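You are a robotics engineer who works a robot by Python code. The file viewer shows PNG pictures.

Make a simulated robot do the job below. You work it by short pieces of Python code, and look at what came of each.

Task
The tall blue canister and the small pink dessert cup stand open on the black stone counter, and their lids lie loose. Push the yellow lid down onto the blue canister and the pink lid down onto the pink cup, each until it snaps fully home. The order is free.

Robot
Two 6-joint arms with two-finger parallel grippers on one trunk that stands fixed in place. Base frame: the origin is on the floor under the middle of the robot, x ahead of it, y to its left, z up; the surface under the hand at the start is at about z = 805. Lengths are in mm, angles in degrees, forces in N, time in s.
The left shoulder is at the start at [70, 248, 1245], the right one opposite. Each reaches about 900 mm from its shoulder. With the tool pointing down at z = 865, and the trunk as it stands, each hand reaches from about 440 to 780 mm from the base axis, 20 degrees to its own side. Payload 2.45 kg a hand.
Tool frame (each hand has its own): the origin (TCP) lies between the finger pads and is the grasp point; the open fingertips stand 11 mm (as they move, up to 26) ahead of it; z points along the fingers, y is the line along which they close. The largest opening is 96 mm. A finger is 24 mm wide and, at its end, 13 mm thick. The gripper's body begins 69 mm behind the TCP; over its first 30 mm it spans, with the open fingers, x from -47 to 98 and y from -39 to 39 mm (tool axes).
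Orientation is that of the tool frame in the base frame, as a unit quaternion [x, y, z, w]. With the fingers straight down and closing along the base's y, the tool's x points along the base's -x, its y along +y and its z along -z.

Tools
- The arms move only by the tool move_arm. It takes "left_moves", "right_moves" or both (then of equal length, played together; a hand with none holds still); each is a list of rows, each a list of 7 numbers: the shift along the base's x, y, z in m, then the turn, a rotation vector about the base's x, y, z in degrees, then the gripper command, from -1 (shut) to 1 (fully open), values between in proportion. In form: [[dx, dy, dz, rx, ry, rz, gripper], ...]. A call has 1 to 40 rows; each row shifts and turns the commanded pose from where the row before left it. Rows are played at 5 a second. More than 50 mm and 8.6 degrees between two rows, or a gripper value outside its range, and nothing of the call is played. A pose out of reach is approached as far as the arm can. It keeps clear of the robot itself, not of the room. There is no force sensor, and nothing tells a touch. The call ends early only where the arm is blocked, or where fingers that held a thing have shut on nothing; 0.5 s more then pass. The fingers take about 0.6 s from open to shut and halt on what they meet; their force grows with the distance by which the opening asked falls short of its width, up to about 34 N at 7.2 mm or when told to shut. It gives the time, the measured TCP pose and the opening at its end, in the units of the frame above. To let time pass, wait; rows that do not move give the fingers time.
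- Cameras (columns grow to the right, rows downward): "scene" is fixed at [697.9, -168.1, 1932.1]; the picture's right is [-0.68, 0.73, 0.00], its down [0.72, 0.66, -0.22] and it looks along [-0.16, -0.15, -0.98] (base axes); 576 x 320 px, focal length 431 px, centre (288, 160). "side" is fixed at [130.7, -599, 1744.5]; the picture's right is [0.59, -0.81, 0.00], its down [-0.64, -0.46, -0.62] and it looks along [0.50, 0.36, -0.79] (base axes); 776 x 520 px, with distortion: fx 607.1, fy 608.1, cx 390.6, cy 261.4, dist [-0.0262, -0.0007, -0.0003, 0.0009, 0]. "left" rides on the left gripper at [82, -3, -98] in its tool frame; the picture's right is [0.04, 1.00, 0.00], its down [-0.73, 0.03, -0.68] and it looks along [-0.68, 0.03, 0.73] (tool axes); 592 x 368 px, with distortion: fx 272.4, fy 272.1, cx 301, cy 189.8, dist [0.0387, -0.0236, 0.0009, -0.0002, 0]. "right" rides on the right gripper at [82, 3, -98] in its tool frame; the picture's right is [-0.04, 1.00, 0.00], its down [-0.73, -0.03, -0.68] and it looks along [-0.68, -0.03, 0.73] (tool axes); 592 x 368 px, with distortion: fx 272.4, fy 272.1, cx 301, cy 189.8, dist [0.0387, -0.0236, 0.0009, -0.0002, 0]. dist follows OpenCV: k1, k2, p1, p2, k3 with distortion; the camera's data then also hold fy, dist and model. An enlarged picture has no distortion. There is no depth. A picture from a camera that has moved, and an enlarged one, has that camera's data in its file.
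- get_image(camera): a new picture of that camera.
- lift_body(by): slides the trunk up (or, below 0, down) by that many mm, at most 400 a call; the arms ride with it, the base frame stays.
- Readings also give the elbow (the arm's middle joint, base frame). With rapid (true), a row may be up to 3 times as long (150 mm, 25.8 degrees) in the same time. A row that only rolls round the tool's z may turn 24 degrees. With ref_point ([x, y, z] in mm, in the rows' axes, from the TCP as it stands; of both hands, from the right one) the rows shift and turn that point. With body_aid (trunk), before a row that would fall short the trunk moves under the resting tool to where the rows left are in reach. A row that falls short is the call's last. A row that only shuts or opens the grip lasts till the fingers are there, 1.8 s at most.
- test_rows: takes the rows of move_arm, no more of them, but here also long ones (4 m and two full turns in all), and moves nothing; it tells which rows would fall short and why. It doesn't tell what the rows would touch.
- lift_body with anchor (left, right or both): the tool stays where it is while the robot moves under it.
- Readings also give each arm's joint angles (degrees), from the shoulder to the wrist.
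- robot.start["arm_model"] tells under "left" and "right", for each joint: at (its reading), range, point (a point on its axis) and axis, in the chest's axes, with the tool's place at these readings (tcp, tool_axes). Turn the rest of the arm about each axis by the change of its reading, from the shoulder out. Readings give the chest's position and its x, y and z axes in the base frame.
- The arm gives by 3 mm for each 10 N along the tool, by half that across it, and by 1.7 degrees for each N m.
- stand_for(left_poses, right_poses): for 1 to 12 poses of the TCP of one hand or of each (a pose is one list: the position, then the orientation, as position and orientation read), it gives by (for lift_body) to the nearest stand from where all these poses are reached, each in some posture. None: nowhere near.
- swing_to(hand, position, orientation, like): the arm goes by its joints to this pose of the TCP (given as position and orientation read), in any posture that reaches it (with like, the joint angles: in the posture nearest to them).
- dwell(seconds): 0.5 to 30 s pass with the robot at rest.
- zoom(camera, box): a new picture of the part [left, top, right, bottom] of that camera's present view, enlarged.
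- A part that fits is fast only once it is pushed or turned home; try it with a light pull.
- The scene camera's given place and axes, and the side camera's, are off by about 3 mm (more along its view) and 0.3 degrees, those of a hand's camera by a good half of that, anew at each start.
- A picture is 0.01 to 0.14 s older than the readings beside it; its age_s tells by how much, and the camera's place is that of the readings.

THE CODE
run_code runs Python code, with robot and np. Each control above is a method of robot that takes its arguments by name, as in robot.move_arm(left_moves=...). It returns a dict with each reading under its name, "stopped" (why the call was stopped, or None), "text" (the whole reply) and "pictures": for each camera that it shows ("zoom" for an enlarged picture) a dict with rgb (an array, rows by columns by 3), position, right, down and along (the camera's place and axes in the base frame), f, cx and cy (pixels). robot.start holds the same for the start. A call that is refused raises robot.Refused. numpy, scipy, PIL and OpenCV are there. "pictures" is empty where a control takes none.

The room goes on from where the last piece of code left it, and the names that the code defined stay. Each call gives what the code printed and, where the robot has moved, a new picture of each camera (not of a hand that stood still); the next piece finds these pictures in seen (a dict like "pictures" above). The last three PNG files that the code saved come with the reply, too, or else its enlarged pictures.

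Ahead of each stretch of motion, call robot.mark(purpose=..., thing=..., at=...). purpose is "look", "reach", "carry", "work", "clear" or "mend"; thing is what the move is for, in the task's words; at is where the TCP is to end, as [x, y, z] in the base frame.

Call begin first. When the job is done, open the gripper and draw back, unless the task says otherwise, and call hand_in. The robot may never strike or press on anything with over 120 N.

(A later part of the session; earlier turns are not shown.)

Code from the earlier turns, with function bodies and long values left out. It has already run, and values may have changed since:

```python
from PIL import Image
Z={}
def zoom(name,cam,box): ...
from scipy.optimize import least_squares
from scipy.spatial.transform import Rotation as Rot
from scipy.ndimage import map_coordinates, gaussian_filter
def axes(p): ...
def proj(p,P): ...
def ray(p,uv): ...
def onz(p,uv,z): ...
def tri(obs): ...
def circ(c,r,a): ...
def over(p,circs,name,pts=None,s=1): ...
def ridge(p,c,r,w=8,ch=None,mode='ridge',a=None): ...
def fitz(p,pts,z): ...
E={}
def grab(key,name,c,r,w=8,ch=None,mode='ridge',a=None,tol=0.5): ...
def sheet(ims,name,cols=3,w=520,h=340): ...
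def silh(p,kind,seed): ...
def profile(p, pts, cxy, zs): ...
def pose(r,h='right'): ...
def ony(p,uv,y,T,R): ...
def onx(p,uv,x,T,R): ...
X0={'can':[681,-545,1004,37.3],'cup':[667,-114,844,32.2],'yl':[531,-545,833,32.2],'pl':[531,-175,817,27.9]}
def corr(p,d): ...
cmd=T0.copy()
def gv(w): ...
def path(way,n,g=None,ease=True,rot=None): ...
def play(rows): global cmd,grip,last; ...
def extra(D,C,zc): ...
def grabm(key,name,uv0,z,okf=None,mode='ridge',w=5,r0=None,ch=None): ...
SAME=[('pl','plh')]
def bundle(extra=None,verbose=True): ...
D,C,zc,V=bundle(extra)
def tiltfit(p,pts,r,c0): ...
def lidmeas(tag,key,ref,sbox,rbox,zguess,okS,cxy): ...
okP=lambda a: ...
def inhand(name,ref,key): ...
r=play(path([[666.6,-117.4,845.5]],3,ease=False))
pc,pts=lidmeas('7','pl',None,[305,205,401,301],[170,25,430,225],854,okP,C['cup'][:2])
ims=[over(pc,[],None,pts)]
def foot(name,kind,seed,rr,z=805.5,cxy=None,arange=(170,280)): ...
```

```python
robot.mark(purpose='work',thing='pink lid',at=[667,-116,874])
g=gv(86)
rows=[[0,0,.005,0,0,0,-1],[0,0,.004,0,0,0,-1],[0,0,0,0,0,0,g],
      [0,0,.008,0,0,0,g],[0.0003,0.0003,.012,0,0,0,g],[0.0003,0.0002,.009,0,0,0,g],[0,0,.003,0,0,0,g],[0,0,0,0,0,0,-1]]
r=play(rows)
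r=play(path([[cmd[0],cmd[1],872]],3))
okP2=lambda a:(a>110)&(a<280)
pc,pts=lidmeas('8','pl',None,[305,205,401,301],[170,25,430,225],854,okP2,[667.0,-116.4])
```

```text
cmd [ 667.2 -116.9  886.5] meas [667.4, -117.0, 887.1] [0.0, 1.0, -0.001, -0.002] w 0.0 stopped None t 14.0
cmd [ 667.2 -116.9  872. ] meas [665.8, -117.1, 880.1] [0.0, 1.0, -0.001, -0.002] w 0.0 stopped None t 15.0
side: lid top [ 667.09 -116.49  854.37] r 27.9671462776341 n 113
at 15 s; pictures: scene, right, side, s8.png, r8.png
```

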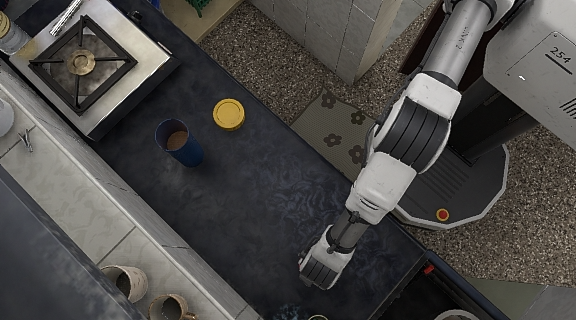

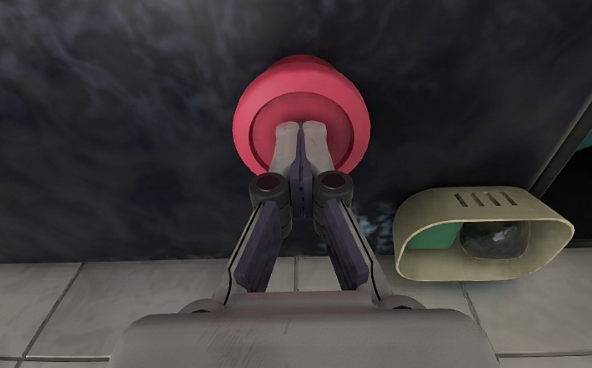

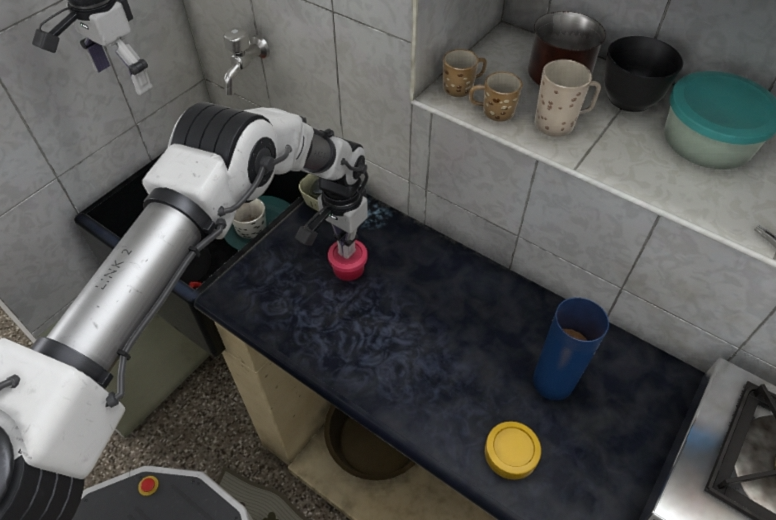

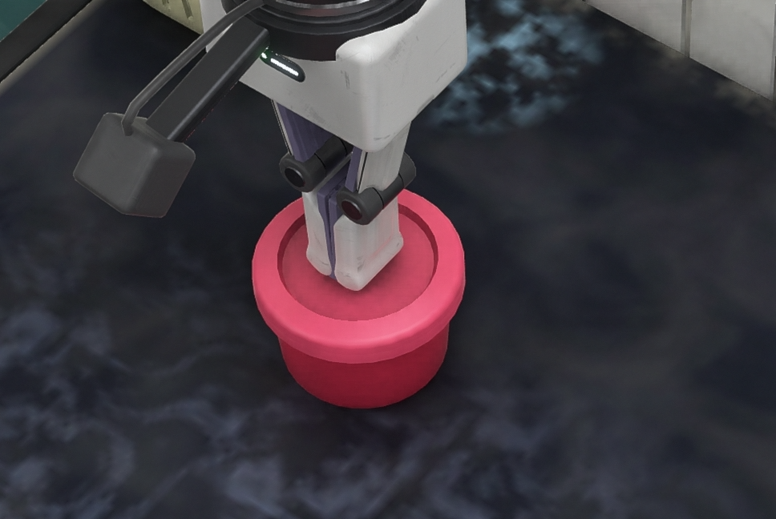

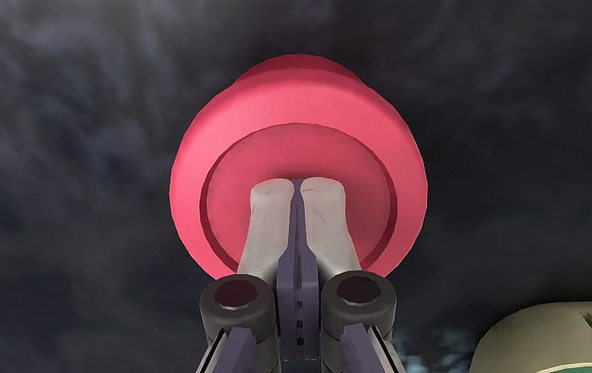

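```python
r=play(path([[cmd[0],cmd[1],862]],4,ease=False))
pc,pts=lidmeas('9','pl',None,[305,205,401,301],[170,25,430,225],r['right_position'][2]-25.7,okP2,[667.0,-116.4])
for n in ['s8','s9']: print(n,foot(n,'pink',None,29.5,805.5,C['cup'][:2]))
```

```text
cmd [ 667.2 -116.9  862. ] meas [666.1, -116.9, 879.7] [0.001, 1.0, -0.002, 0.001] w 0.0 stopped None t 15.9
side: lid top [ 667.2  -116.62  854.51] r 27.919789582236987 n 113
s8 [ 667.29 -116.27]
s9 [ 667.62 -116.3 ]
at 16 s; pictures: scene, side, s9.png, r9.png
```

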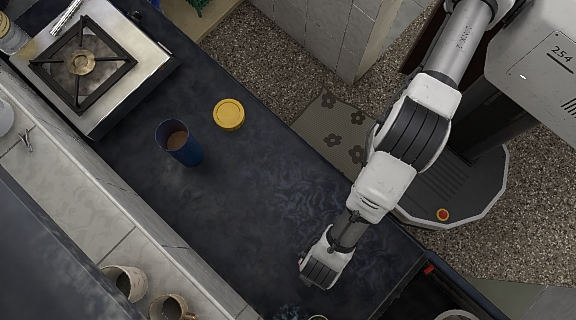

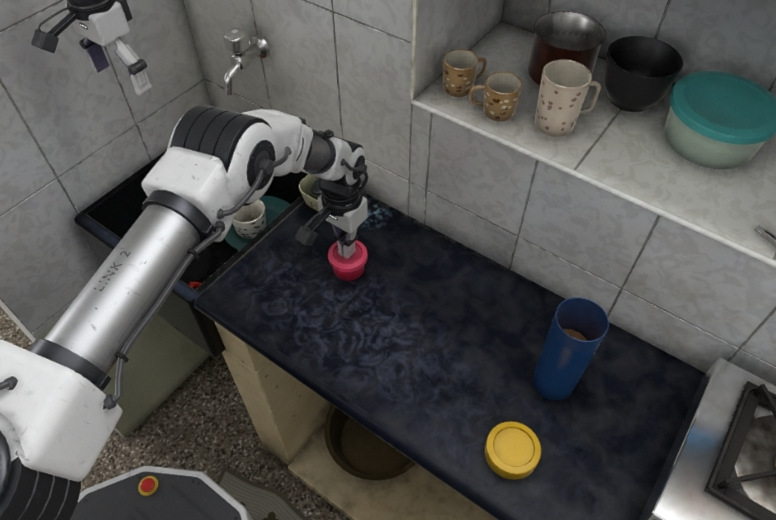

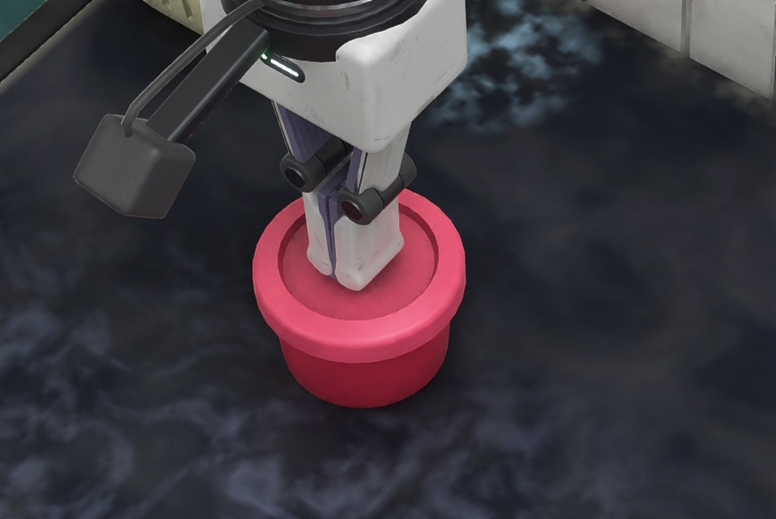

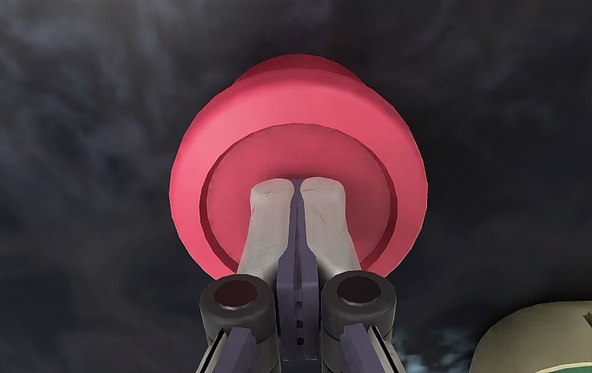

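```python
p=zoom('s_band','side',[535,285,625,371]); pc=corr(p,D['s'])
c=C['can']
im=np.clip(pc['rgb'].astype(float)*2,0,255).astype(np.uint8); q_=dict(pc); q_['rgb']=im
over(q_,[c,[c[0],c[1],c[2]-20,37.8]],'band')
a=np.radians(np.linspace(165,200,30))
print([(int(dz),round(float(map_coordinates(pc['rgb'][...,0].astype(float),(proj(pc,circ([c[0],c[1],c[2]-dz],37.9,a))-.5).T[::-1],order=1).mean()),1)) for dz in np.arange(0,32)])
pc=corr(Z['r1_cup'],D['r']+V['r1']);c=C['cup']
a=np.radians(np.linspace(180,220,30))
print([(float(dz),round(float(map_coordinates(pc['rgb'][...,0].astype(float),(proj(pc,circ([c[0],c[1],c[2]-dz],32.9,a))-.5).T[::-1],order=1).mean()),1)) for dz in np.arange(0,16,.5)])
Image.fromarray(Z['r1_cup']['rgb']).resize((1184,746)).save('cupband.png')
```

```text
s_band (519, 776, 3) {'position': array([ 130.7, -599. , 1744.5]), 'right': array([ 0.59, -0.81,  0.  ]), 'down': array([-0.64, -0.46, -0.62]), 'along': array([ 0.5 ,  0.36, -0.79]), 'f': 3651.6, 'cx': -754.3, 'cy': -141.9, 'age_s': 0.066}
[(0, 70.6), (1, 41.6), (2, 42.2), (3, 42.0), (4, 42.0), (5, 42.2), (6, 42.2), (7, 42.0), (8, 42.2), (9, 42.3), (10, 42.3), (11, 42.5), (12, 42.5), (13, 42.5), (14, 42.6), (15, 42.8), (16, 42.6), (17, 42.6), (18, 42.7), (19, 42.8), (20, 43.0), (21, 42.7), (22, 42.9), (23, 42.6), (24, 42.7), (25, 42.8), (26, 42.3), (27, 39.8), (28, 51.1), (29, 53.9), (30, 54.6), (31, 54.5)]
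[(0.0, 215.7), (0.5, 164.7), (1.0, 163.5), (1.5, 162.8), (2.0, 162.5), (2.5, 162.0), (3.0, 161.5), (3.5, 161.3), (4.0, 160.7), (4.5, 159.5), (5.0, 159.6), (5.5, 159.2), (6.0, 158.3), (6.5, 157.7), (7.0, 157.6), (7.5, 156.8), (8.0, 155.8), (8.5, 155.1), (9.0, 154.2), (9.5, 153.6), (10.0, 153.0), (10.5, 151.9), (11.0, 151.1), (11.5, 150.5), (12.0, 149.6), (12.5, 148.9), (13.0, 148.2), (13.5, 147.8), (14.0, 147.2), (14.5, 146.5), (15.0, 146.2), (15.5, 145.8)]
at 16 s; pictures: s_band.png, band.png, cupband.png
```

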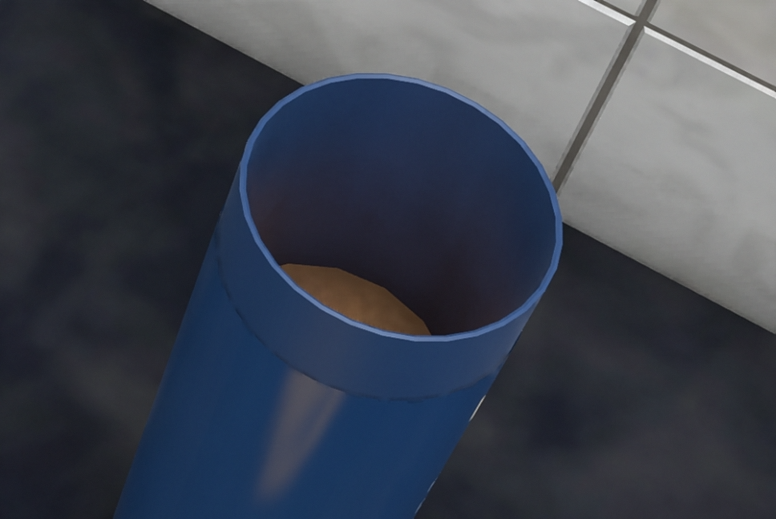

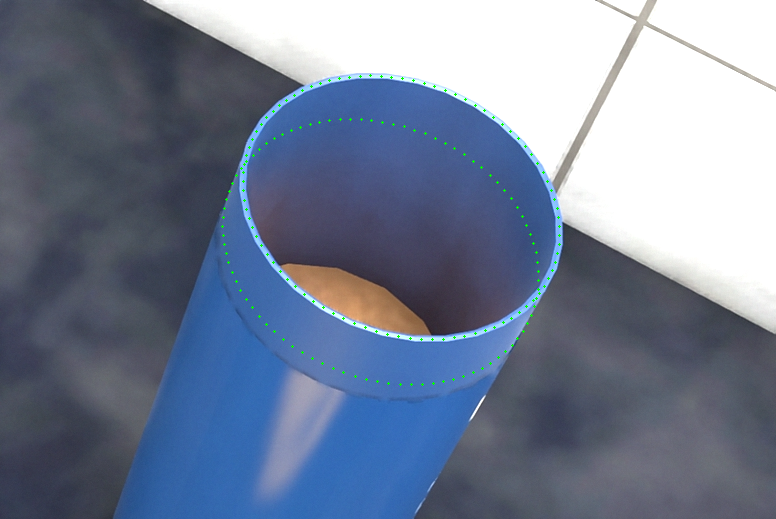

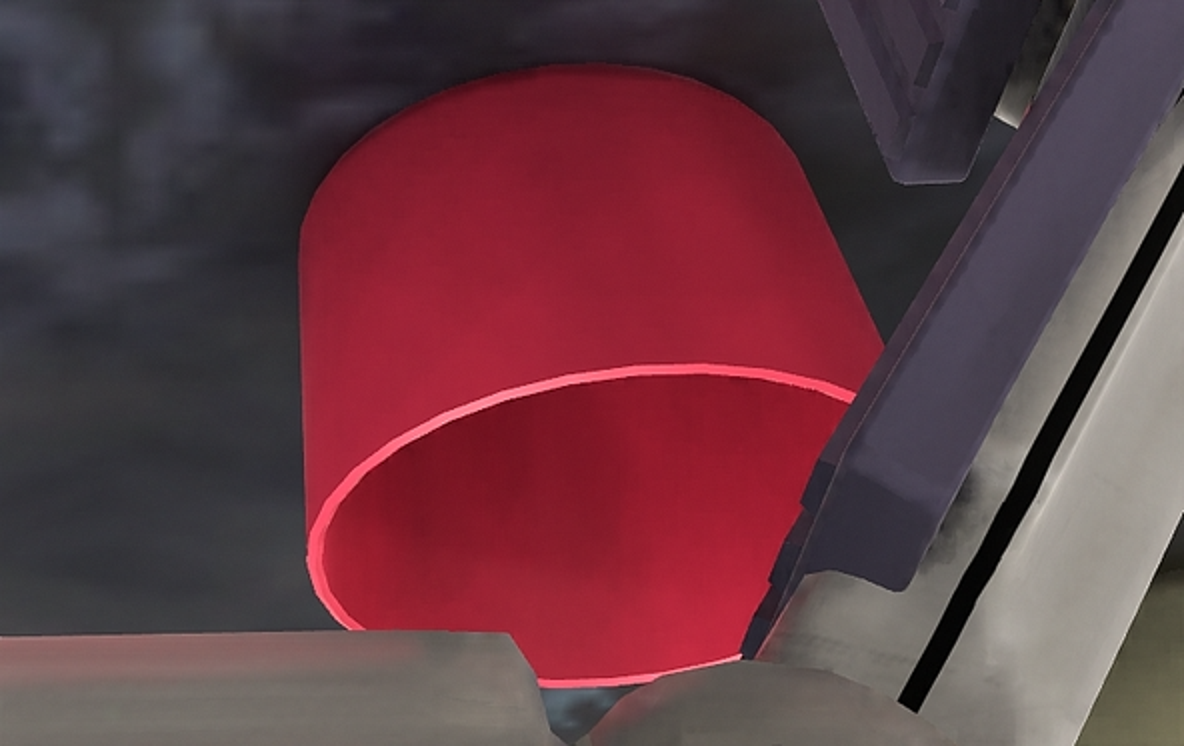

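```python
robot.mark(purpose='work',thing='pink lid',at=[667,-116,866])
rows=[[0,0,.010,0,0,0,-1],[0,0,.012,0,0,0,-1],[0,0,0,0,0,0,g],
      [0,0.0003,-.008,0,0,0,g],[0,0,-.010,0,0,0,g],[0,0,-.007,0,0,0,g],[0,0,0,0,0,0,-1],
      [0,0,.003,0,0,0,-1],[0,0,.004,0,0,0,-1]]
r=play(rows)
pc,pts=lidmeas('10','pl',None,[305,205,401,301],[170,25,430,225],861,okP,[667.3,-116.4])
for n in ['s9','s10']: print(n,foot(n,'pink',None,29.5,805.5,C['cup'][:2]),foot(n,'pink',None,29.5,812.5,C['cup'][:2]))
```

```text
cmd [ 667.2 -116.6  866. ] meas [666.4, -115.6, 867.1] [0.0, 1.0, -0.001, -0.001] w 75.0 stopped None t 19.4
side: lid top [ 667.45 -116.57  862.34] r 27.83484776724629 n 126
s9 [ 667.62 -116.3 ] [ 663.82 -119.7 ]
s10 [ 666.36 -112.97] [ 668.32 -115.84]
at 19 s; pictures: scene, right, side, s10.png, r10.png
```

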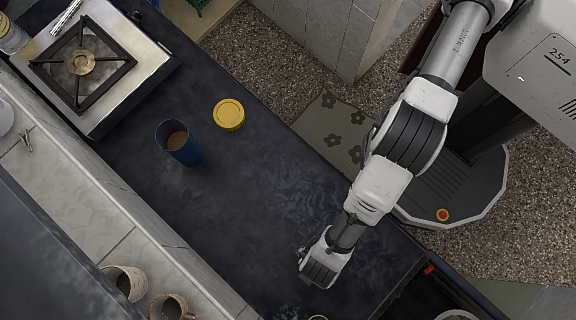

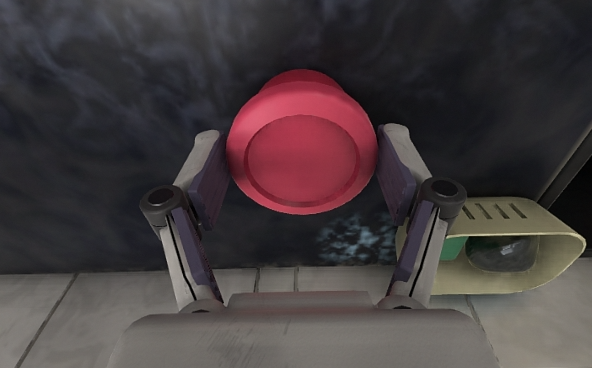

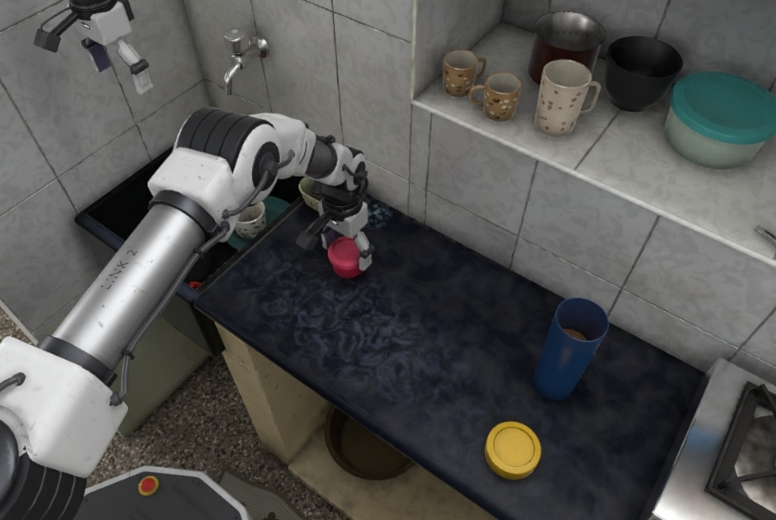

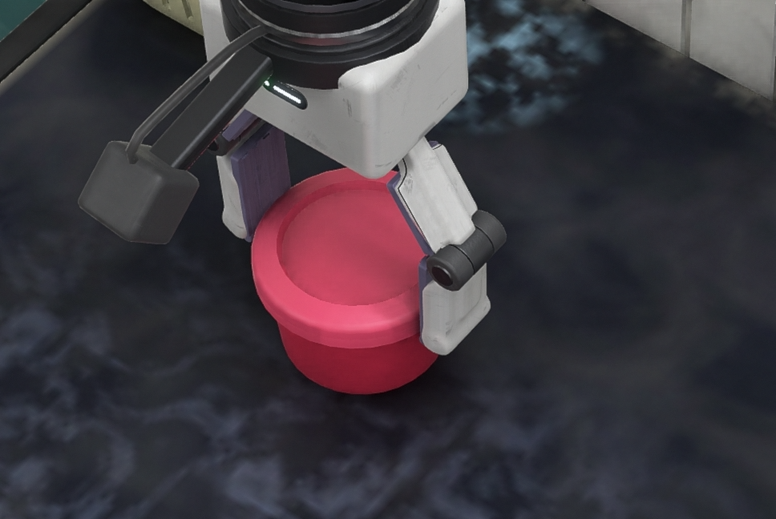

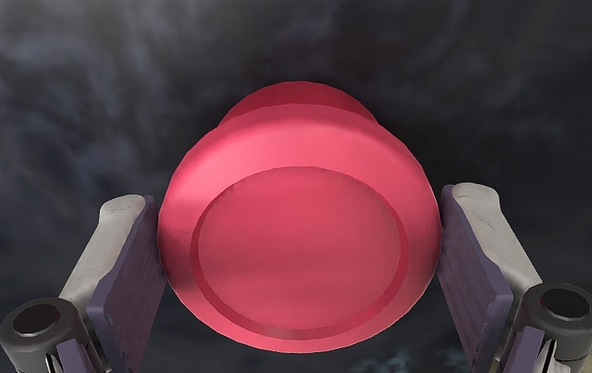

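```python
def quat(yaw): return list((Rot.from_euler('z',yaw,degrees=True)*Rot.from_quat([0,1,0,0])).as_quat())
for yaw in (0,-25,25):
    for P in [[530,-550,830],[600,-550,1050],[679,-548,1060],[679,-548,1020],[679,-548,990]]:
        print(yaw,P,robot.stand_for(right_poses=[P+quat(yaw)])['text'])
def test(way,yaw=0):
    W=np.vstack([cmd]+way); d=np.diff(W,axis=0)/1000
    rows=[[*map(float,a),0,0,0,-1] for a in d]; rows[1][5]=yaw
    t=robot.test_rows(right_moves=rows); print({k:v for k,v in t.items() if k!='pictures'})
test([[667,-117,900],[530,-550,890],[530,-550,825],[530,-550,950],[570,-550,1050],[679,-548,1070],[679,-548,990]])
test([[667,-117,900],[530,-550,890],[530,-550,825],[530,-550,950],[570,-550,1050],[720,-580,1100],[720,-580,970]])
s=corr(seen['side'],D['s']);c_=corr(seen['scene'],D['c'])
print('wall foot',onz(s,[(510,270),(700,372)],805))
print('stove',onz(s,[(712,365),(650,515)],860))
```

```text
0 [530, -550, 830] by: -200.0
0 [600, -550, 1050] by: 0.0
0 [679, -548, 1060] by: None
0 [679, -548, 1020] by: None
0 [679, -548, 990] by: None
-25 [530, -550, 830] by: -200.0
-25 [600, -550, 1050] by: 0.0
-25 [679, -548, 1060] by: None
-25 [679, -548, 1020] by: None
-25 [679, -548, 990] by: None
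25 [530, -550, 830] by: -200.0
25 [600, -550, 1050] by: 0.0
25 [679, -548, 1060] by: None
25 [679, -548, 1020] by: None
25 [679, -548, 990] by: None
{'stopped': None, 'text': 'every row is in reach', 'every row is in reach': ''}
{'stopped': None, 'text': 'right hand would fall short: row 6, 7 (row 6: the arm is stretched; short by 44.0 mm and 0.0 degrees; no clear posture reaches the last pose from here; it does with the tool turned by [-21.0, -21.0, 0.0] degrees about the base axes; with body_aid the robot looks for a place from which the rows are in reach)', 'right hand would fall short': 'row 6, 7 (row 6: the arm is stretched; short by 44.0 mm and 0.0 degrees; no clear posture reaches the last pose from here; it does with the tool turned by [-21.0, -21.0, 0.0] degrees about the base axes; with body_aid the robot looks for a place from which the rows are in reach)'}
wall foot [[ 847.37 -372.59  805.  ]
 [ 845.26 -747.7   805.  ]]
stove [[ 827.81 -750.99  860.  ]
 [ 540.9  -755.75  860.  ]]
at 19 s; pictures: scene, side
```

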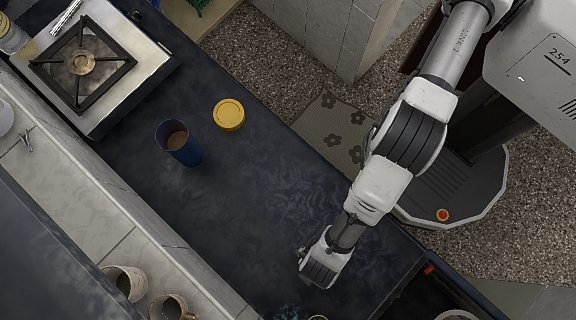

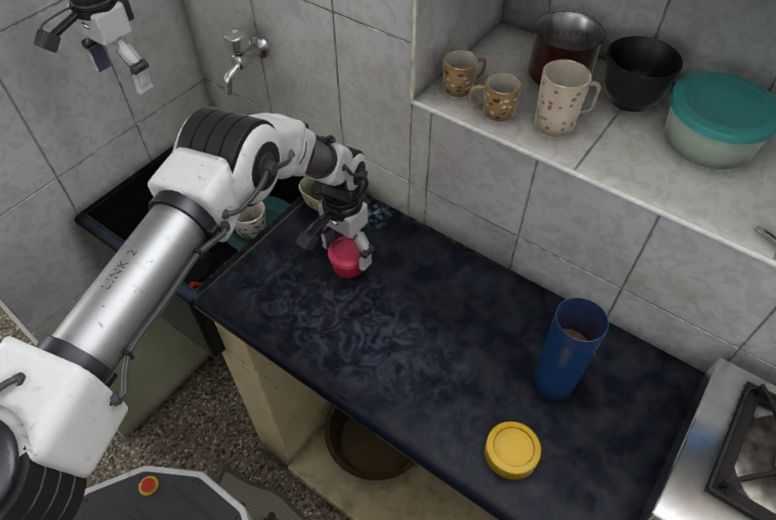

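```python
robot.mark(purpose='clear',thing='pink lid',at=[662,-130,900])
r=play([[0,0,-.004,0,0,0,-1],[0,0,-.0035,0,0,0,-1],[0,0,0,0,0,0,-1],[0,0,0,0,0,0,1]])
robot.mark(purpose='reach',thing='yellow lid',at=[530,-550,828])
rows=path([[666,-119,890],[648,-165,918],[590,-350,925],[538,-520,905],[529.6,-550.3,878]],18,1.0)
w=np.r_[np.zeros(4),np.sin(np.linspace(0,np.pi,15)[1:-1]),0]; w/=w.sum()
for row,k in zip(rows,w): row[5]=float(-30*k)
print(np.linalg.norm(np.array(rows)[:,:3],axis=1).max()*1000)
r=play(rows)
zoom('r11_yl','right',[215,25,385,190])
zoom('s11_cup','side',[305,220,391,306])
```

```text
cmd [ 667.2 -116.6  858.5] meas [665.4, -115.3, 858.7] [0.001, 1.0, -0.001, -0.002] w 95.9 stopped None t 20.6
39.083890292030624
cmd [ 529.6 -550.3  878. ] meas [529.3, -549.5, 876.8] [0.257, 0.966, 0.001, -0.001] w 95.9 stopped None t 25.4
r11_yl (373, 592, 3) {'position': array([ 460.7, -507. ,  976.7]), 'right': array([ 0.53,  0.85, -0.  ]), 'down': array([ 0.62, -0.39,  0.68]), 'along': array([ 0.57, -0.36, -0.73]), 'f': 621.1, 'cx': 298.1, 'cy': 372.7, 'age_s': 0.051}
s11_cup (519, 776, 3) {'position': array([ 130.7, -599. , 1744.5]), 'right': array([ 0.59, -0.81,  0.  ]), 'down': array([-0.64, -0.46, -0.62]), 'along': array([ 0.5 ,  0.36, -0.79]), 'f': 3669.2, 'cx': 645.6, 'cy': 249.9, 'age_s': 0.096}
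at 25 s; pictures: scene, right, side, r11_yl.png, s11_cup.png
```

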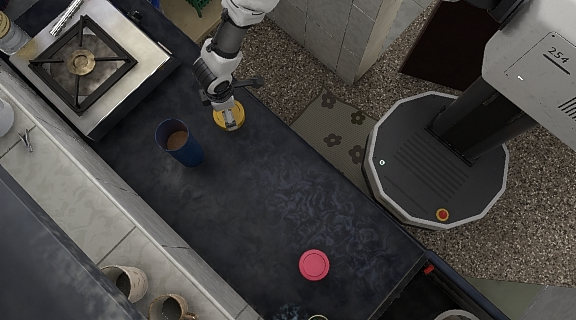

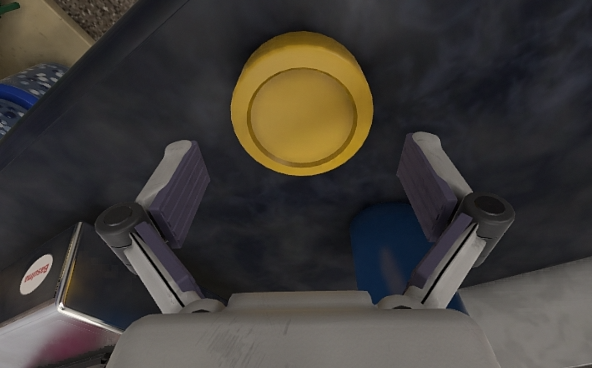

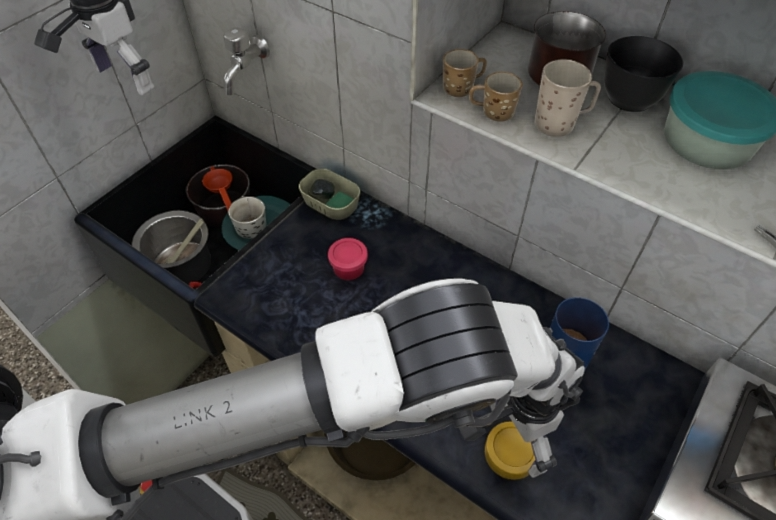

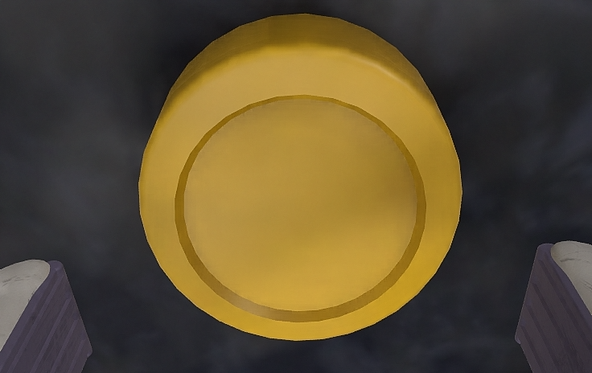

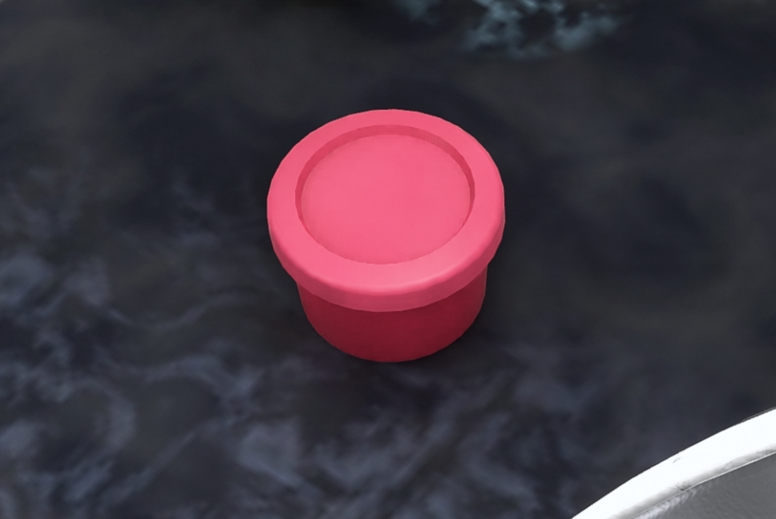

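```python
T11,R11=pose(last); print(last['right_joint angles'],last['chest position'])
zoom('c11_cup','scene',[285,237,345,291])
ims=[grabm('yl','r11_yl',[(175,208),(426,205),(300,95),(302,322)],832.6,None,'rise')]
ims.append(grabm('plf','s11_cup',[(295,195),(476,192),(385,124),(385,264)],854,None,'rise'))
ims.append(grab('plf','c11_cup',onz(Z['c11_cup'],proj(corr(Z['c11_cup'],D['c']),[668,-115.5,854]),854)[0],28,6,None,'rise'))
X0['plf']=[668,-116,854,27.9]; SAME.append(('pl','plf'))
sheet(ims,'sheet',3)
D,C,zc,V=bundle(extra)
print(foot('s11_cup','pink',None,29.5,805.5,[668,-115.5]))
print(tiltfit(corr(Z['s11_cup'],D['s']),E[('plf','s11_cup')],C['pl'][3],C['plf']))
for key,name,kind,seed,zs in [('yl','r11_yl','yellow',(300,200),np.arange(800,834,1.)),('pl','r1_pl','pink',(300,200),np.arange(800,818,.5))]:
    p=corr(Z[name],D['r']+V[name.split('_')[0]]); pts=silh(p,kind,seed)
    print(key,[(float(a),round(float(b),1)) for a,b in zip(zs,profile(p,pts,C[key][:2],zs))])
```

```text
[114.6, 40.8, 0.0, 80.2, -30.2, -32.5, 17.8] [5.4, -1.6, 1243.3]
c11_cup (320, 576, 3) {'position': array([ 697.9, -168.1, 1932.1]), 'right': array([-0.68,  0.73,  0.  ]), 'down': array([ 0.72,  0.66, -0.22]), 'along': array([-0.16, -0.15, -0.98]), 'f': 2555.4, 'cx': 128.0, 'cy': -456.3, 'age_s': 0.092}
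yl r11_yl z 832.6 [ 529.35 -549.44   32.19] 240 rms 0.05
plf s11_cup z 854 [ 667.87 -109.76   28.1 ] 240 rms 0.06
plf c11_cup z 854.0 [ 671.47 -105.78   27.87] 120 rms 0.05
cost 19.524181376726094 zc 804.5368552595316 0.9719022095101594
s [ 1.95 -1.25  2.53  0.18 -0.14  0.03] [2.17 2.07 1.71 0.11 0.11 0.1 ]
c [-1.55 -1.74 -2.73 -0.39  0.2  -0.  ] [2.09 2.43 1.84 0.12 0.11 0.1 ]
r [ 0.07  0.39  2.48  0.02 -0.11  0.01] [0.37 0.71 0.76 0.11 0.13 0.11]
l [-0.22 -0.81 -2.47 -0.08  0.06 -0.06] [1.3  1.34 1.88 0.14 0.14 0.15]
l [-0.03 -0.11 -0.12 -0.03  0.02 -0.02]
r [ 0.53  0.22 -0.19  0.01 -0.07 -0.05]
r1 [ 0.11 -0.55  0.17 -0.05 -0.02  0.04]
r11 [-0.2   0.1  -0.44  0.01  0.02  0.  ]
r2 [ 0.22  0.79  0.35  0.05 -0.01 -0.  ]
r4 [-0.65 -0.5   0.22 -0.01  0.05  0.01]
can [ 679.51 -547.93 1004.35   37.18] [0.98 0.73 1.11 0.11]
cup [ 666.33 -116.63  845.37   32.2 ] [0.82 0.43 0.94 0.08]
yl [ 530.62 -550.11  832.12   32.15] [0.84 0.67 1.03 0.1 ]
pl [ 530.31 -179.73  815.87   27.96] [0.71 0.38 0.96 0.07]
plh [ 665.99 -116.97  884.5    27.96] [0.86 0.46 1.   0.07]
plf [ 668.76 -115.25  853.36   27.96] [0.83 0.46 1.   0.07]
[ 668.52 -115.53]
(array([ 668.39, -115.58,  853.97]), array([0.04, 0.05]))
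yl [(800.0, 40.7), (801.0, 40.9), (802.0, 41.1), (803.0, 41.3), (804.0, 41.5), (805.0, 41.7), (806.0, 41.7), (807.0, 41.7), (808.0, 41.8), (809.0, 41.8), (810.0, 41.8), (811.0, 41.8), (812.0, 41.8), (813.0, 41.8), (814.0, 41.8), (815.0, 41.8), (816.0, 41.8), (817.0, 41.8), (818.0, 41.8), (819.0, 41.8), (820.0, 41.8), (821.0, 41.8), (822.0, 41.8), (823.0, 41.8), (824.0, 41.8), (825.0, 41.8), (826.0, 41.7), (827.0, 41.7), (828.0, 41.6), (829.0, 41.4), (830.0, 40.7), (831.0, 39.9), (832.0, 39.1), (833.0, 38.2)]
pl [(800.0, 35.8), (800.5, 35.9), (801.0, 36.1), (801.5, 36.2), (802.0, 36.3), (802.5, 36.5), (803.0, 36.6), (803.5, 36.7), (804.0, 36.8), (804.5, 36.9), (805.0, 36.9), (805.5, 36.9), (806.0, 36.9), (806.5, 36.9), (807.0, 36.9), (807.5, 36.9), (808.0, 36.9), (808.5, 36.9), (809.0, 36.9), (809.5, 36.9), (810.0, 36.9), (810.5, 36.9), (811.0, 36.9), (811.5, 36.8), (812.0, 36.8), (812.5, 36.6), (813.0, 36.4), (813.5, 36.0), (814.0, 35.6), (814.5, 35.2), (815.0, 34.8), (815.5, 34.5), (816.0, 34.1), (816.5, 33.7), (817.0, 33.3), (817.5, 32.9)]
at 25 s; pictures: c11_cup.png, sheet.png
```

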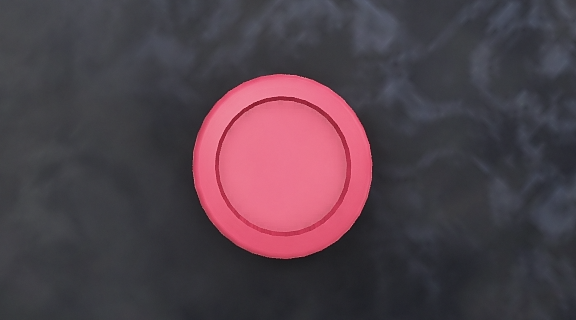

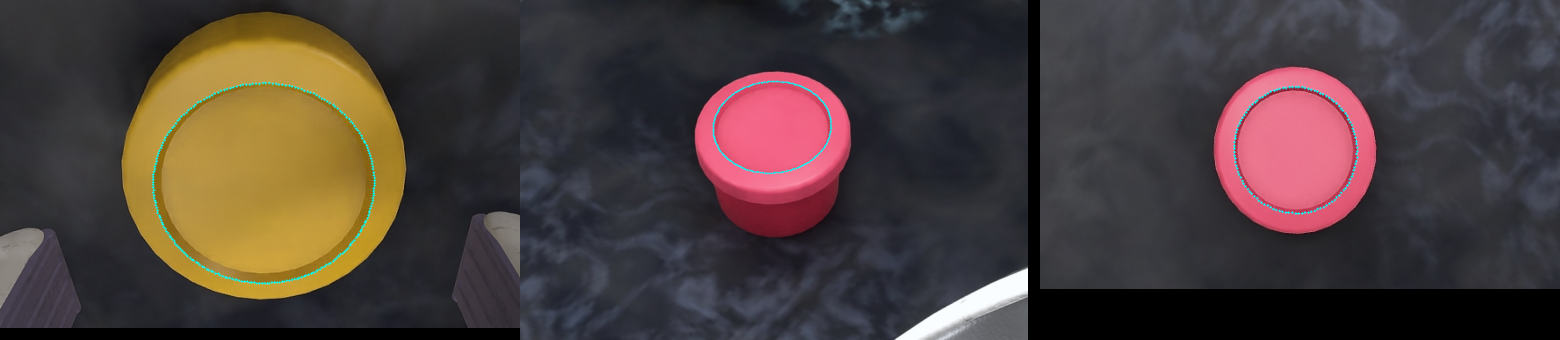

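```python
r=play(path([[530.6,-550.5,827.5]],5)+[[0,0,0,0,0,0,1],[0,0,0,0,0,0,-1]])
zoom('r12','right',[160,45,440,260])
```

```text
cmd [ 530.6 -550.5  827.5] meas [530.1, -550.2, 828.4] [0.259, 0.966, 0.001, -0.002] w 84.5 stopped None t 28.1
r12 (373, 592, 3) {'position': array([ 461.7, -506.8,  927.1]), 'right': array([ 0.53,  0.85, -0.  ]), 'down': array([ 0.62, -0.39,  0.68]), 'along': array([ 0.57, -0.36, -0.74]), 'f': 475.3, 'cx': 297.6, 'cy': 250.9, 'age_s': 0.05}
at 28 s; pictures: scene, right, side, r12.png
```

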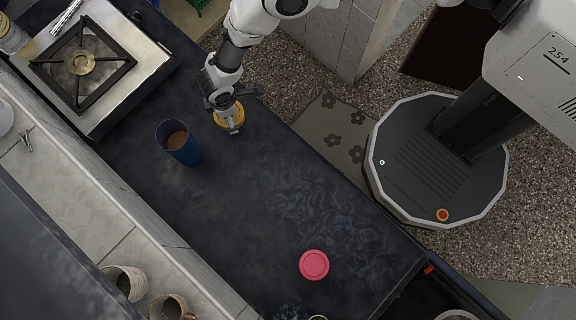

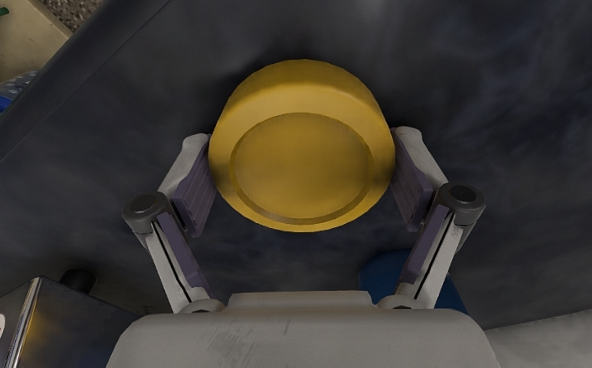

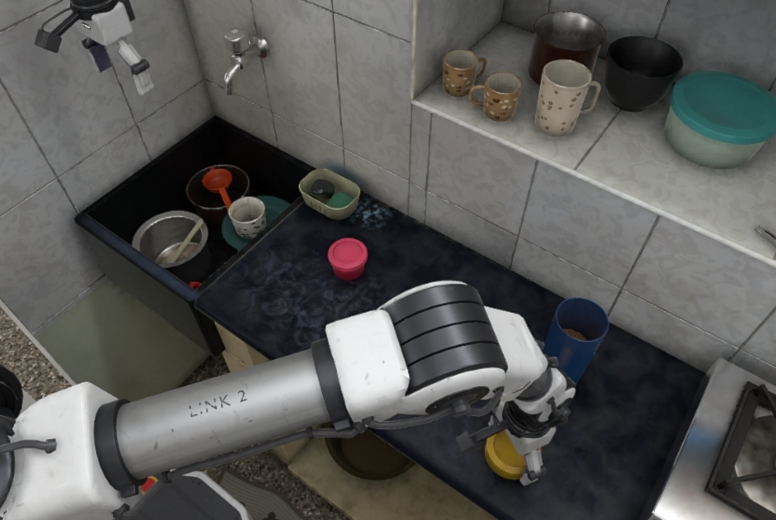

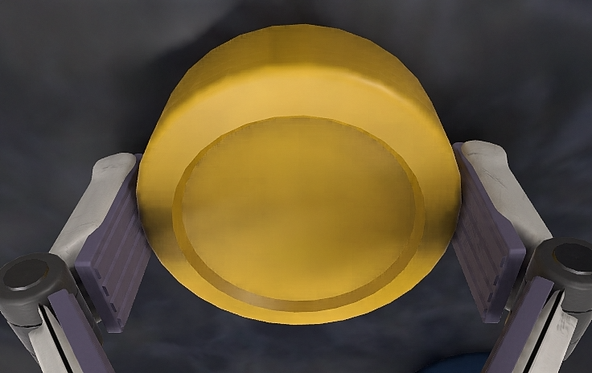

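```python
robot.mark(purpose='carry',thing='yellow lid',at=[679.5,-548,1024])
rows=path([[533,-550.3,950],[562,-550,1045],[620,-549,1073],[679.5,-548.2,1066]],15)
print(robot.test_rows(right_moves=rows)['text'])
r=play(rows); print(r['right_joint angles'],r['chest position'])
zoom('r13','right',[160,20,440,245])
zoom('s13','side',[530,255,650,375])
zoom('c13','scene',[125,95,215,170])
```

```text
every row is in reach
cmd [ 679.5 -548.2 1066. ] meas [677.1, -548.1, 1065.0] [0.259, 0.966, 0.001, -0.002] w 84.5 stopped None t 32.4
[110.8, 27.5, 0.0, 35.3, -9.8, -73.6, 6.9] [5.8, -1.5, 1243.3]
r13 (373, 592, 3) {'position': array([ 610. , -505.3, 1164.9]), 'right': array([ 0.53,  0.85, -0.  ]), 'down': array([ 0.62, -0.39,  0.68]), 'along': array([ 0.57, -0.36, -0.74]), 'f': 454.9, 'cx': 297.5, 'cy': 281.1, 'age_s': 0.032}
s13 (519, 776, 3) {'position': array([ 130.7, -599. , 1744.5]), 'right': array([ 0.59, -0.81,  0.  ]), 'down': array([-0.64, -0.46, -0.62]), 'along': array([ 0.5 ,  0.36, -0.79]), 'f': 2618.4, 'cx': -474.8, 'cy': 27.4, 'age_s': 0.044}
c13 (320, 576, 3) {'position': array([ 697.9, -168.1, 1932.1]), 'right': array([-0.68,  0.73,  0.  ]), 'down': array([ 0.72,  0.66, -0.22]), 'along': array([-0.16, -0.15, -0.98]), 'f': 1839.9, 'cx': 791.5, 'cy': 277.3, 'age_s': 0.106}
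at 32 s; pictures: scene, right, side, r13.png, s13.png, c13.png
```

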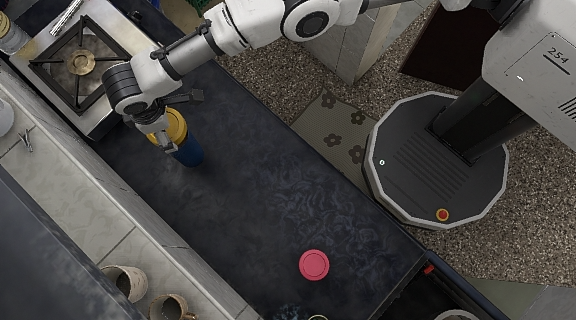

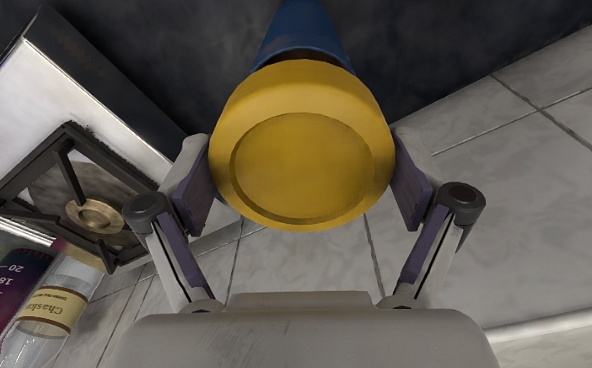

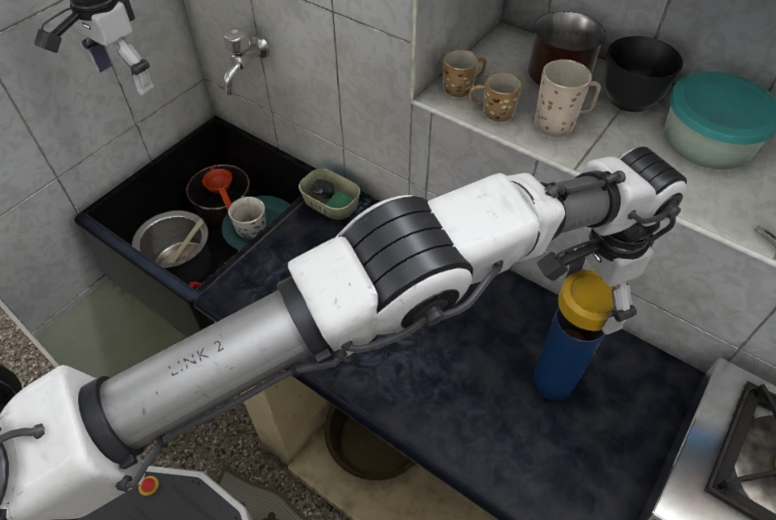

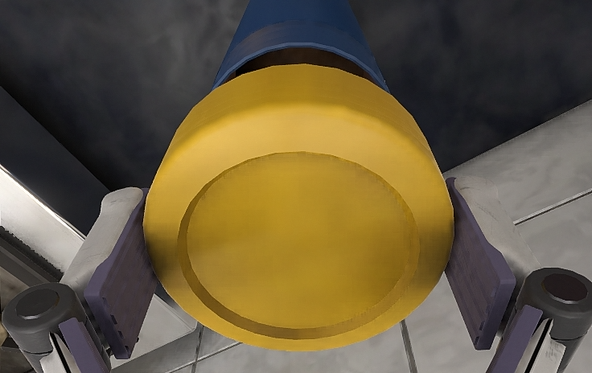

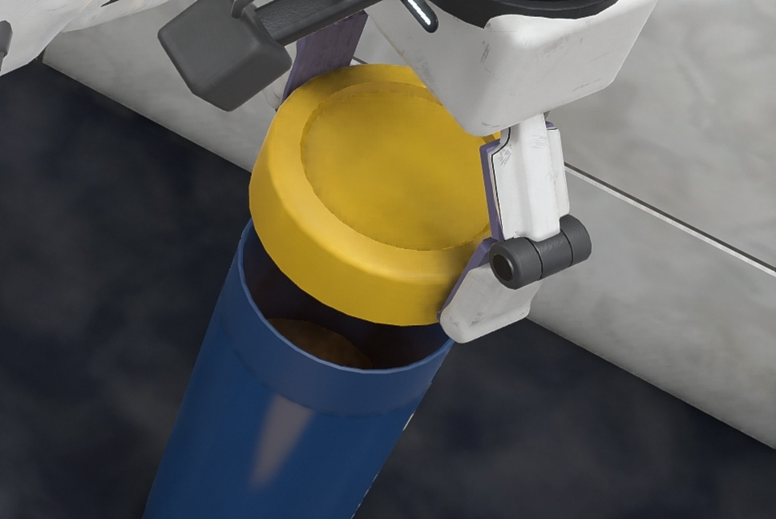

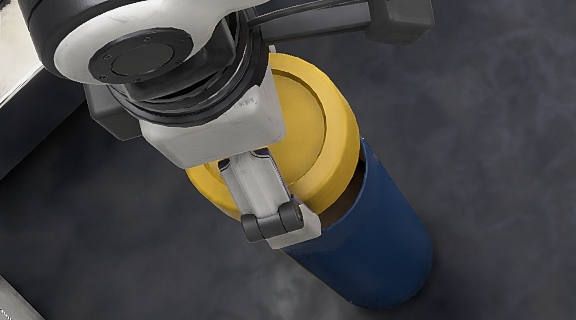

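```python
zoom('r13_can','right',[240,30,364,90]); zoom('c13_l','scene',[145,98,205,152])
ims=[grabm('ylh','r13',[(177,248),(420,243),(298,152),(302,339)],1070,None,'rise')]
ims.append(grabm('ylh','s13',[(300,145),(365,82),(420,250),(350,228),(320,102),(465,243)],1070,lambda u,v:(u<415)|((v>230)&(u<475)),'rise'))
pc=corr(Z['c13_l'],D['c']); uv=proj(Z['c13_l'],onz(Z['c13'],[(277,68),(310,88),(327,125),(318,162),(293,184)],1070))
ims.append(grabm('ylh','c13_l',uv,1070,lambda u,v:u>uv[-1,0]+2,'rise',5))
P=onz(Z['r13'],[(219,80),(250,56),(300,44),(345,54),(382,82)],1004.4); uv=proj(Z['r13_can'],P)
ims.append(grabm('can','r13_can',uv,1004.4,lambda u,v:v<uv[0,1],'ridge',8))
sheet(ims,'sheet',2,592,373)
X0['ylh']=[679,-548,1070,32.2]; SAME.append(('yl','ylh'))
D,C,zc,V=bundle(extra)
print('offset can - lid',C['can'][:3]-C['ylh'][:3])
for n in ['r13','s13']: print(n,tiltfit(corr(Z[n],D[n[0]]),E[('ylh',n)],C['ylh'][3],C['ylh']))
```

```text
r13_can (373, 592, 3) {'position': array([ 610. , -505.3, 1164.9]), 'right': array([ 0.53,  0.85, -0.  ]), 'down': array([ 0.62, -0.39,  0.68]), 'along': array([ 0.57, -0.36, -0.74]), 'f': 1307.4, 'cx': 291.2, 'cy': 805.6, 'age_s': 0.032}
c13_l (320, 576, 3) {'position': array([ 697.9, -168.1, 1932.1]), 'right': array([-0.68,  0.73,  0.  ]), 'down': array([ 0.72,  0.66, -0.22]), 'along': array([-0.16, -0.15, -0.98]), 'f': 2555.4, 'cx': 957.6, 'cy': 367.4, 'age_s': 0.106}
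ylh r13 z 1070 [ 677.92 -547.7    32.51] 225 rms 0.15
ylh s13 z 1070 [ 678.03 -544.77   32.53] 116 rms 0.11
ylh c13_l z 1070 [ 680.68 -537.49   31.82] 79 rms 0.05
can r13_can z 1004.4 [ 679.69 -548.     38.58] 40 rms 0.09
cost 23.5380031389029 zc 804.455375294292 0.9569111831941893
s [ 3.38 -1.03  2.87  0.17 -0.07  0.01] [1.87 1.74 1.46 0.09 0.1  0.08]
c [-0.79 -1.57 -2.54 -0.39  0.25  0.  ] [1.73 2.   1.59 0.1  0.09 0.08]
r [ 0.18  0.45  2.45  0.   -0.07  0.04] [0.36 0.7  0.75 0.1  0.13 0.11]
l [-0.24 -0.82 -2.41 -0.08  0.06 -0.06] [1.3  1.33 1.88 0.14 0.14 0.15]
l [-0.03 -0.11 -0.11 -0.03  0.02 -0.02]
r [ 0.59  0.26 -0.2   0.02 -0.08 -0.06]
r1 [ 0.11 -0.55  0.22 -0.05 -0.02  0.04]
r11 [-0.14  0.13 -0.41  0.01  0.01  0.  ]
r13 [-0.13 -0.01 -0.21 -0.01  0.03  0.02]
r2 [ 0.2   0.78  0.41  0.05 -0.01 -0.  ]
r4 [-0.66 -0.52  0.3  -0.02  0.05  0.01]
can [ 679.66 -547.97 1004.09   37.17] [0.79 0.57 0.97 0.11]
cup [ 666.35 -116.62  845.31   32.2 ] [0.8  0.41 0.93 0.08]
yl [ 530.75 -550.12  832.01   32.17] [0.73 0.55 1.   0.09]
pl [ 530.37 -179.75  815.8    27.96] [0.7  0.37 0.94 0.07]
plh [ 666.06 -116.98  884.4    27.96] [0.85 0.45 0.99 0.07]
plf [ 668.78 -115.24  853.28   27.96] [0.81 0.44 0.98 0.07]
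ylh [ 678.91 -548.06 1069.63   32.17] [0.81 0.59 0.96 0.09]
offset can - lid [  0.75   0.1  -65.54]
r13 (array([ 678.89, -548.  , 1069.78]), array([-0.  , -0.63]))
s13 (array([ 675.94, -548.43, 1073.5 ]), array([-0.07,  0.04]))
at 32 s; pictures: r13_can.png, c13_l.png, sheet.png
```

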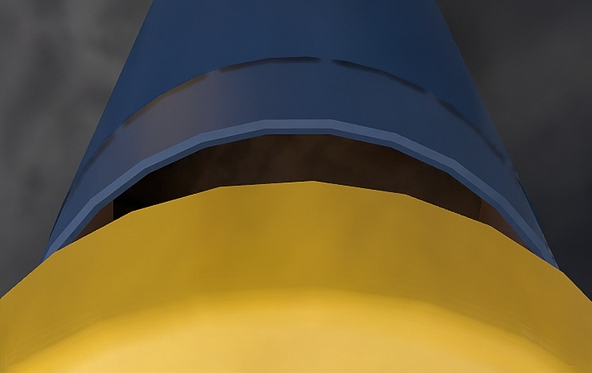

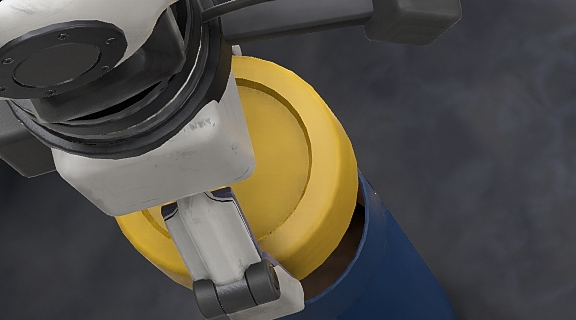

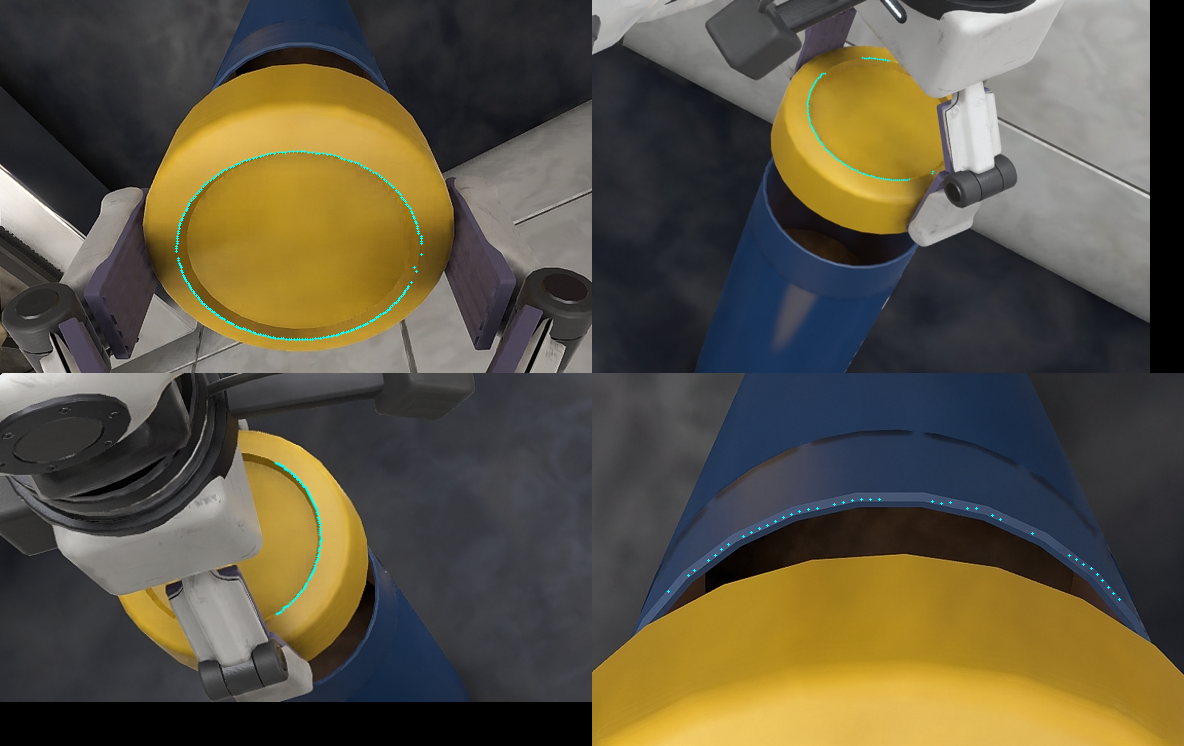

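```python
r=play(path([[680.2,-548.1,1026]],6))
okY=lambda a:(a>80)&(a<215)
SB=[530,265,650,405]; RB=[160,20,440,245]
pc,pts=lidmeas('14','yl',None,SB,RB,1029.6,okY,C['can'][:2])
inhand('r14','r13','ylh')
def ylid(tag,z):
    ps=Z['s'+tag]; pc=robot.zoom(camera='scene',box=[145,105,205,159])['pictures']['zoom']; Z['c'+tag]=pc
    Image.fromarray(pc['rgb']).save('c'+tag+'.png')
    obs=[]; rr=C['yl'][3]
    for p,ar in [(corr(ps,D['s']),(80,215)),(corr(pc,D['c']),(95,195))]:
        a=np.radians(np.linspace(*ar,90)); obs.append((p,ridge(p,[*C['can'][:2],z],rr,6,None,'rise',a)))
    f=lambda x:np.concatenate([np.linalg.norm(onz(p,pt,x[2])[:,:2]-x[:2],axis=1)-rr for p,pt in obs])
    s=least_squares(f,[*C['can'][:2],z],loss='cauchy',f_scale=.3)
    print('lid top',s.x,'from rim',s.x-C['can'][:3],'mad',np.median(abs(s.fun)))
ylid('14',1029.6)
```

```text
cmd [ 680.2 -548.1 1026. ] meas [680.5, -547.4, 1025.9] [0.259, 0.966, 0.001, -0.002] w 84.5 stopped None t 33.9
side: lid top [ 679.72 -548.6  1031.06] r 32.29572076125776 n 90
shift in hand [ 0.02 -0.02 -0.03] tilt [ 0.   -0.59] 110
lid top [ 680.14 -548.44 1030.28] from rim [ 0.48 -0.47 26.2 ] mad 0.04448632794191809
at 34 s; pictures: scene, right, side, s14.png, r14.png, c14.png
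```

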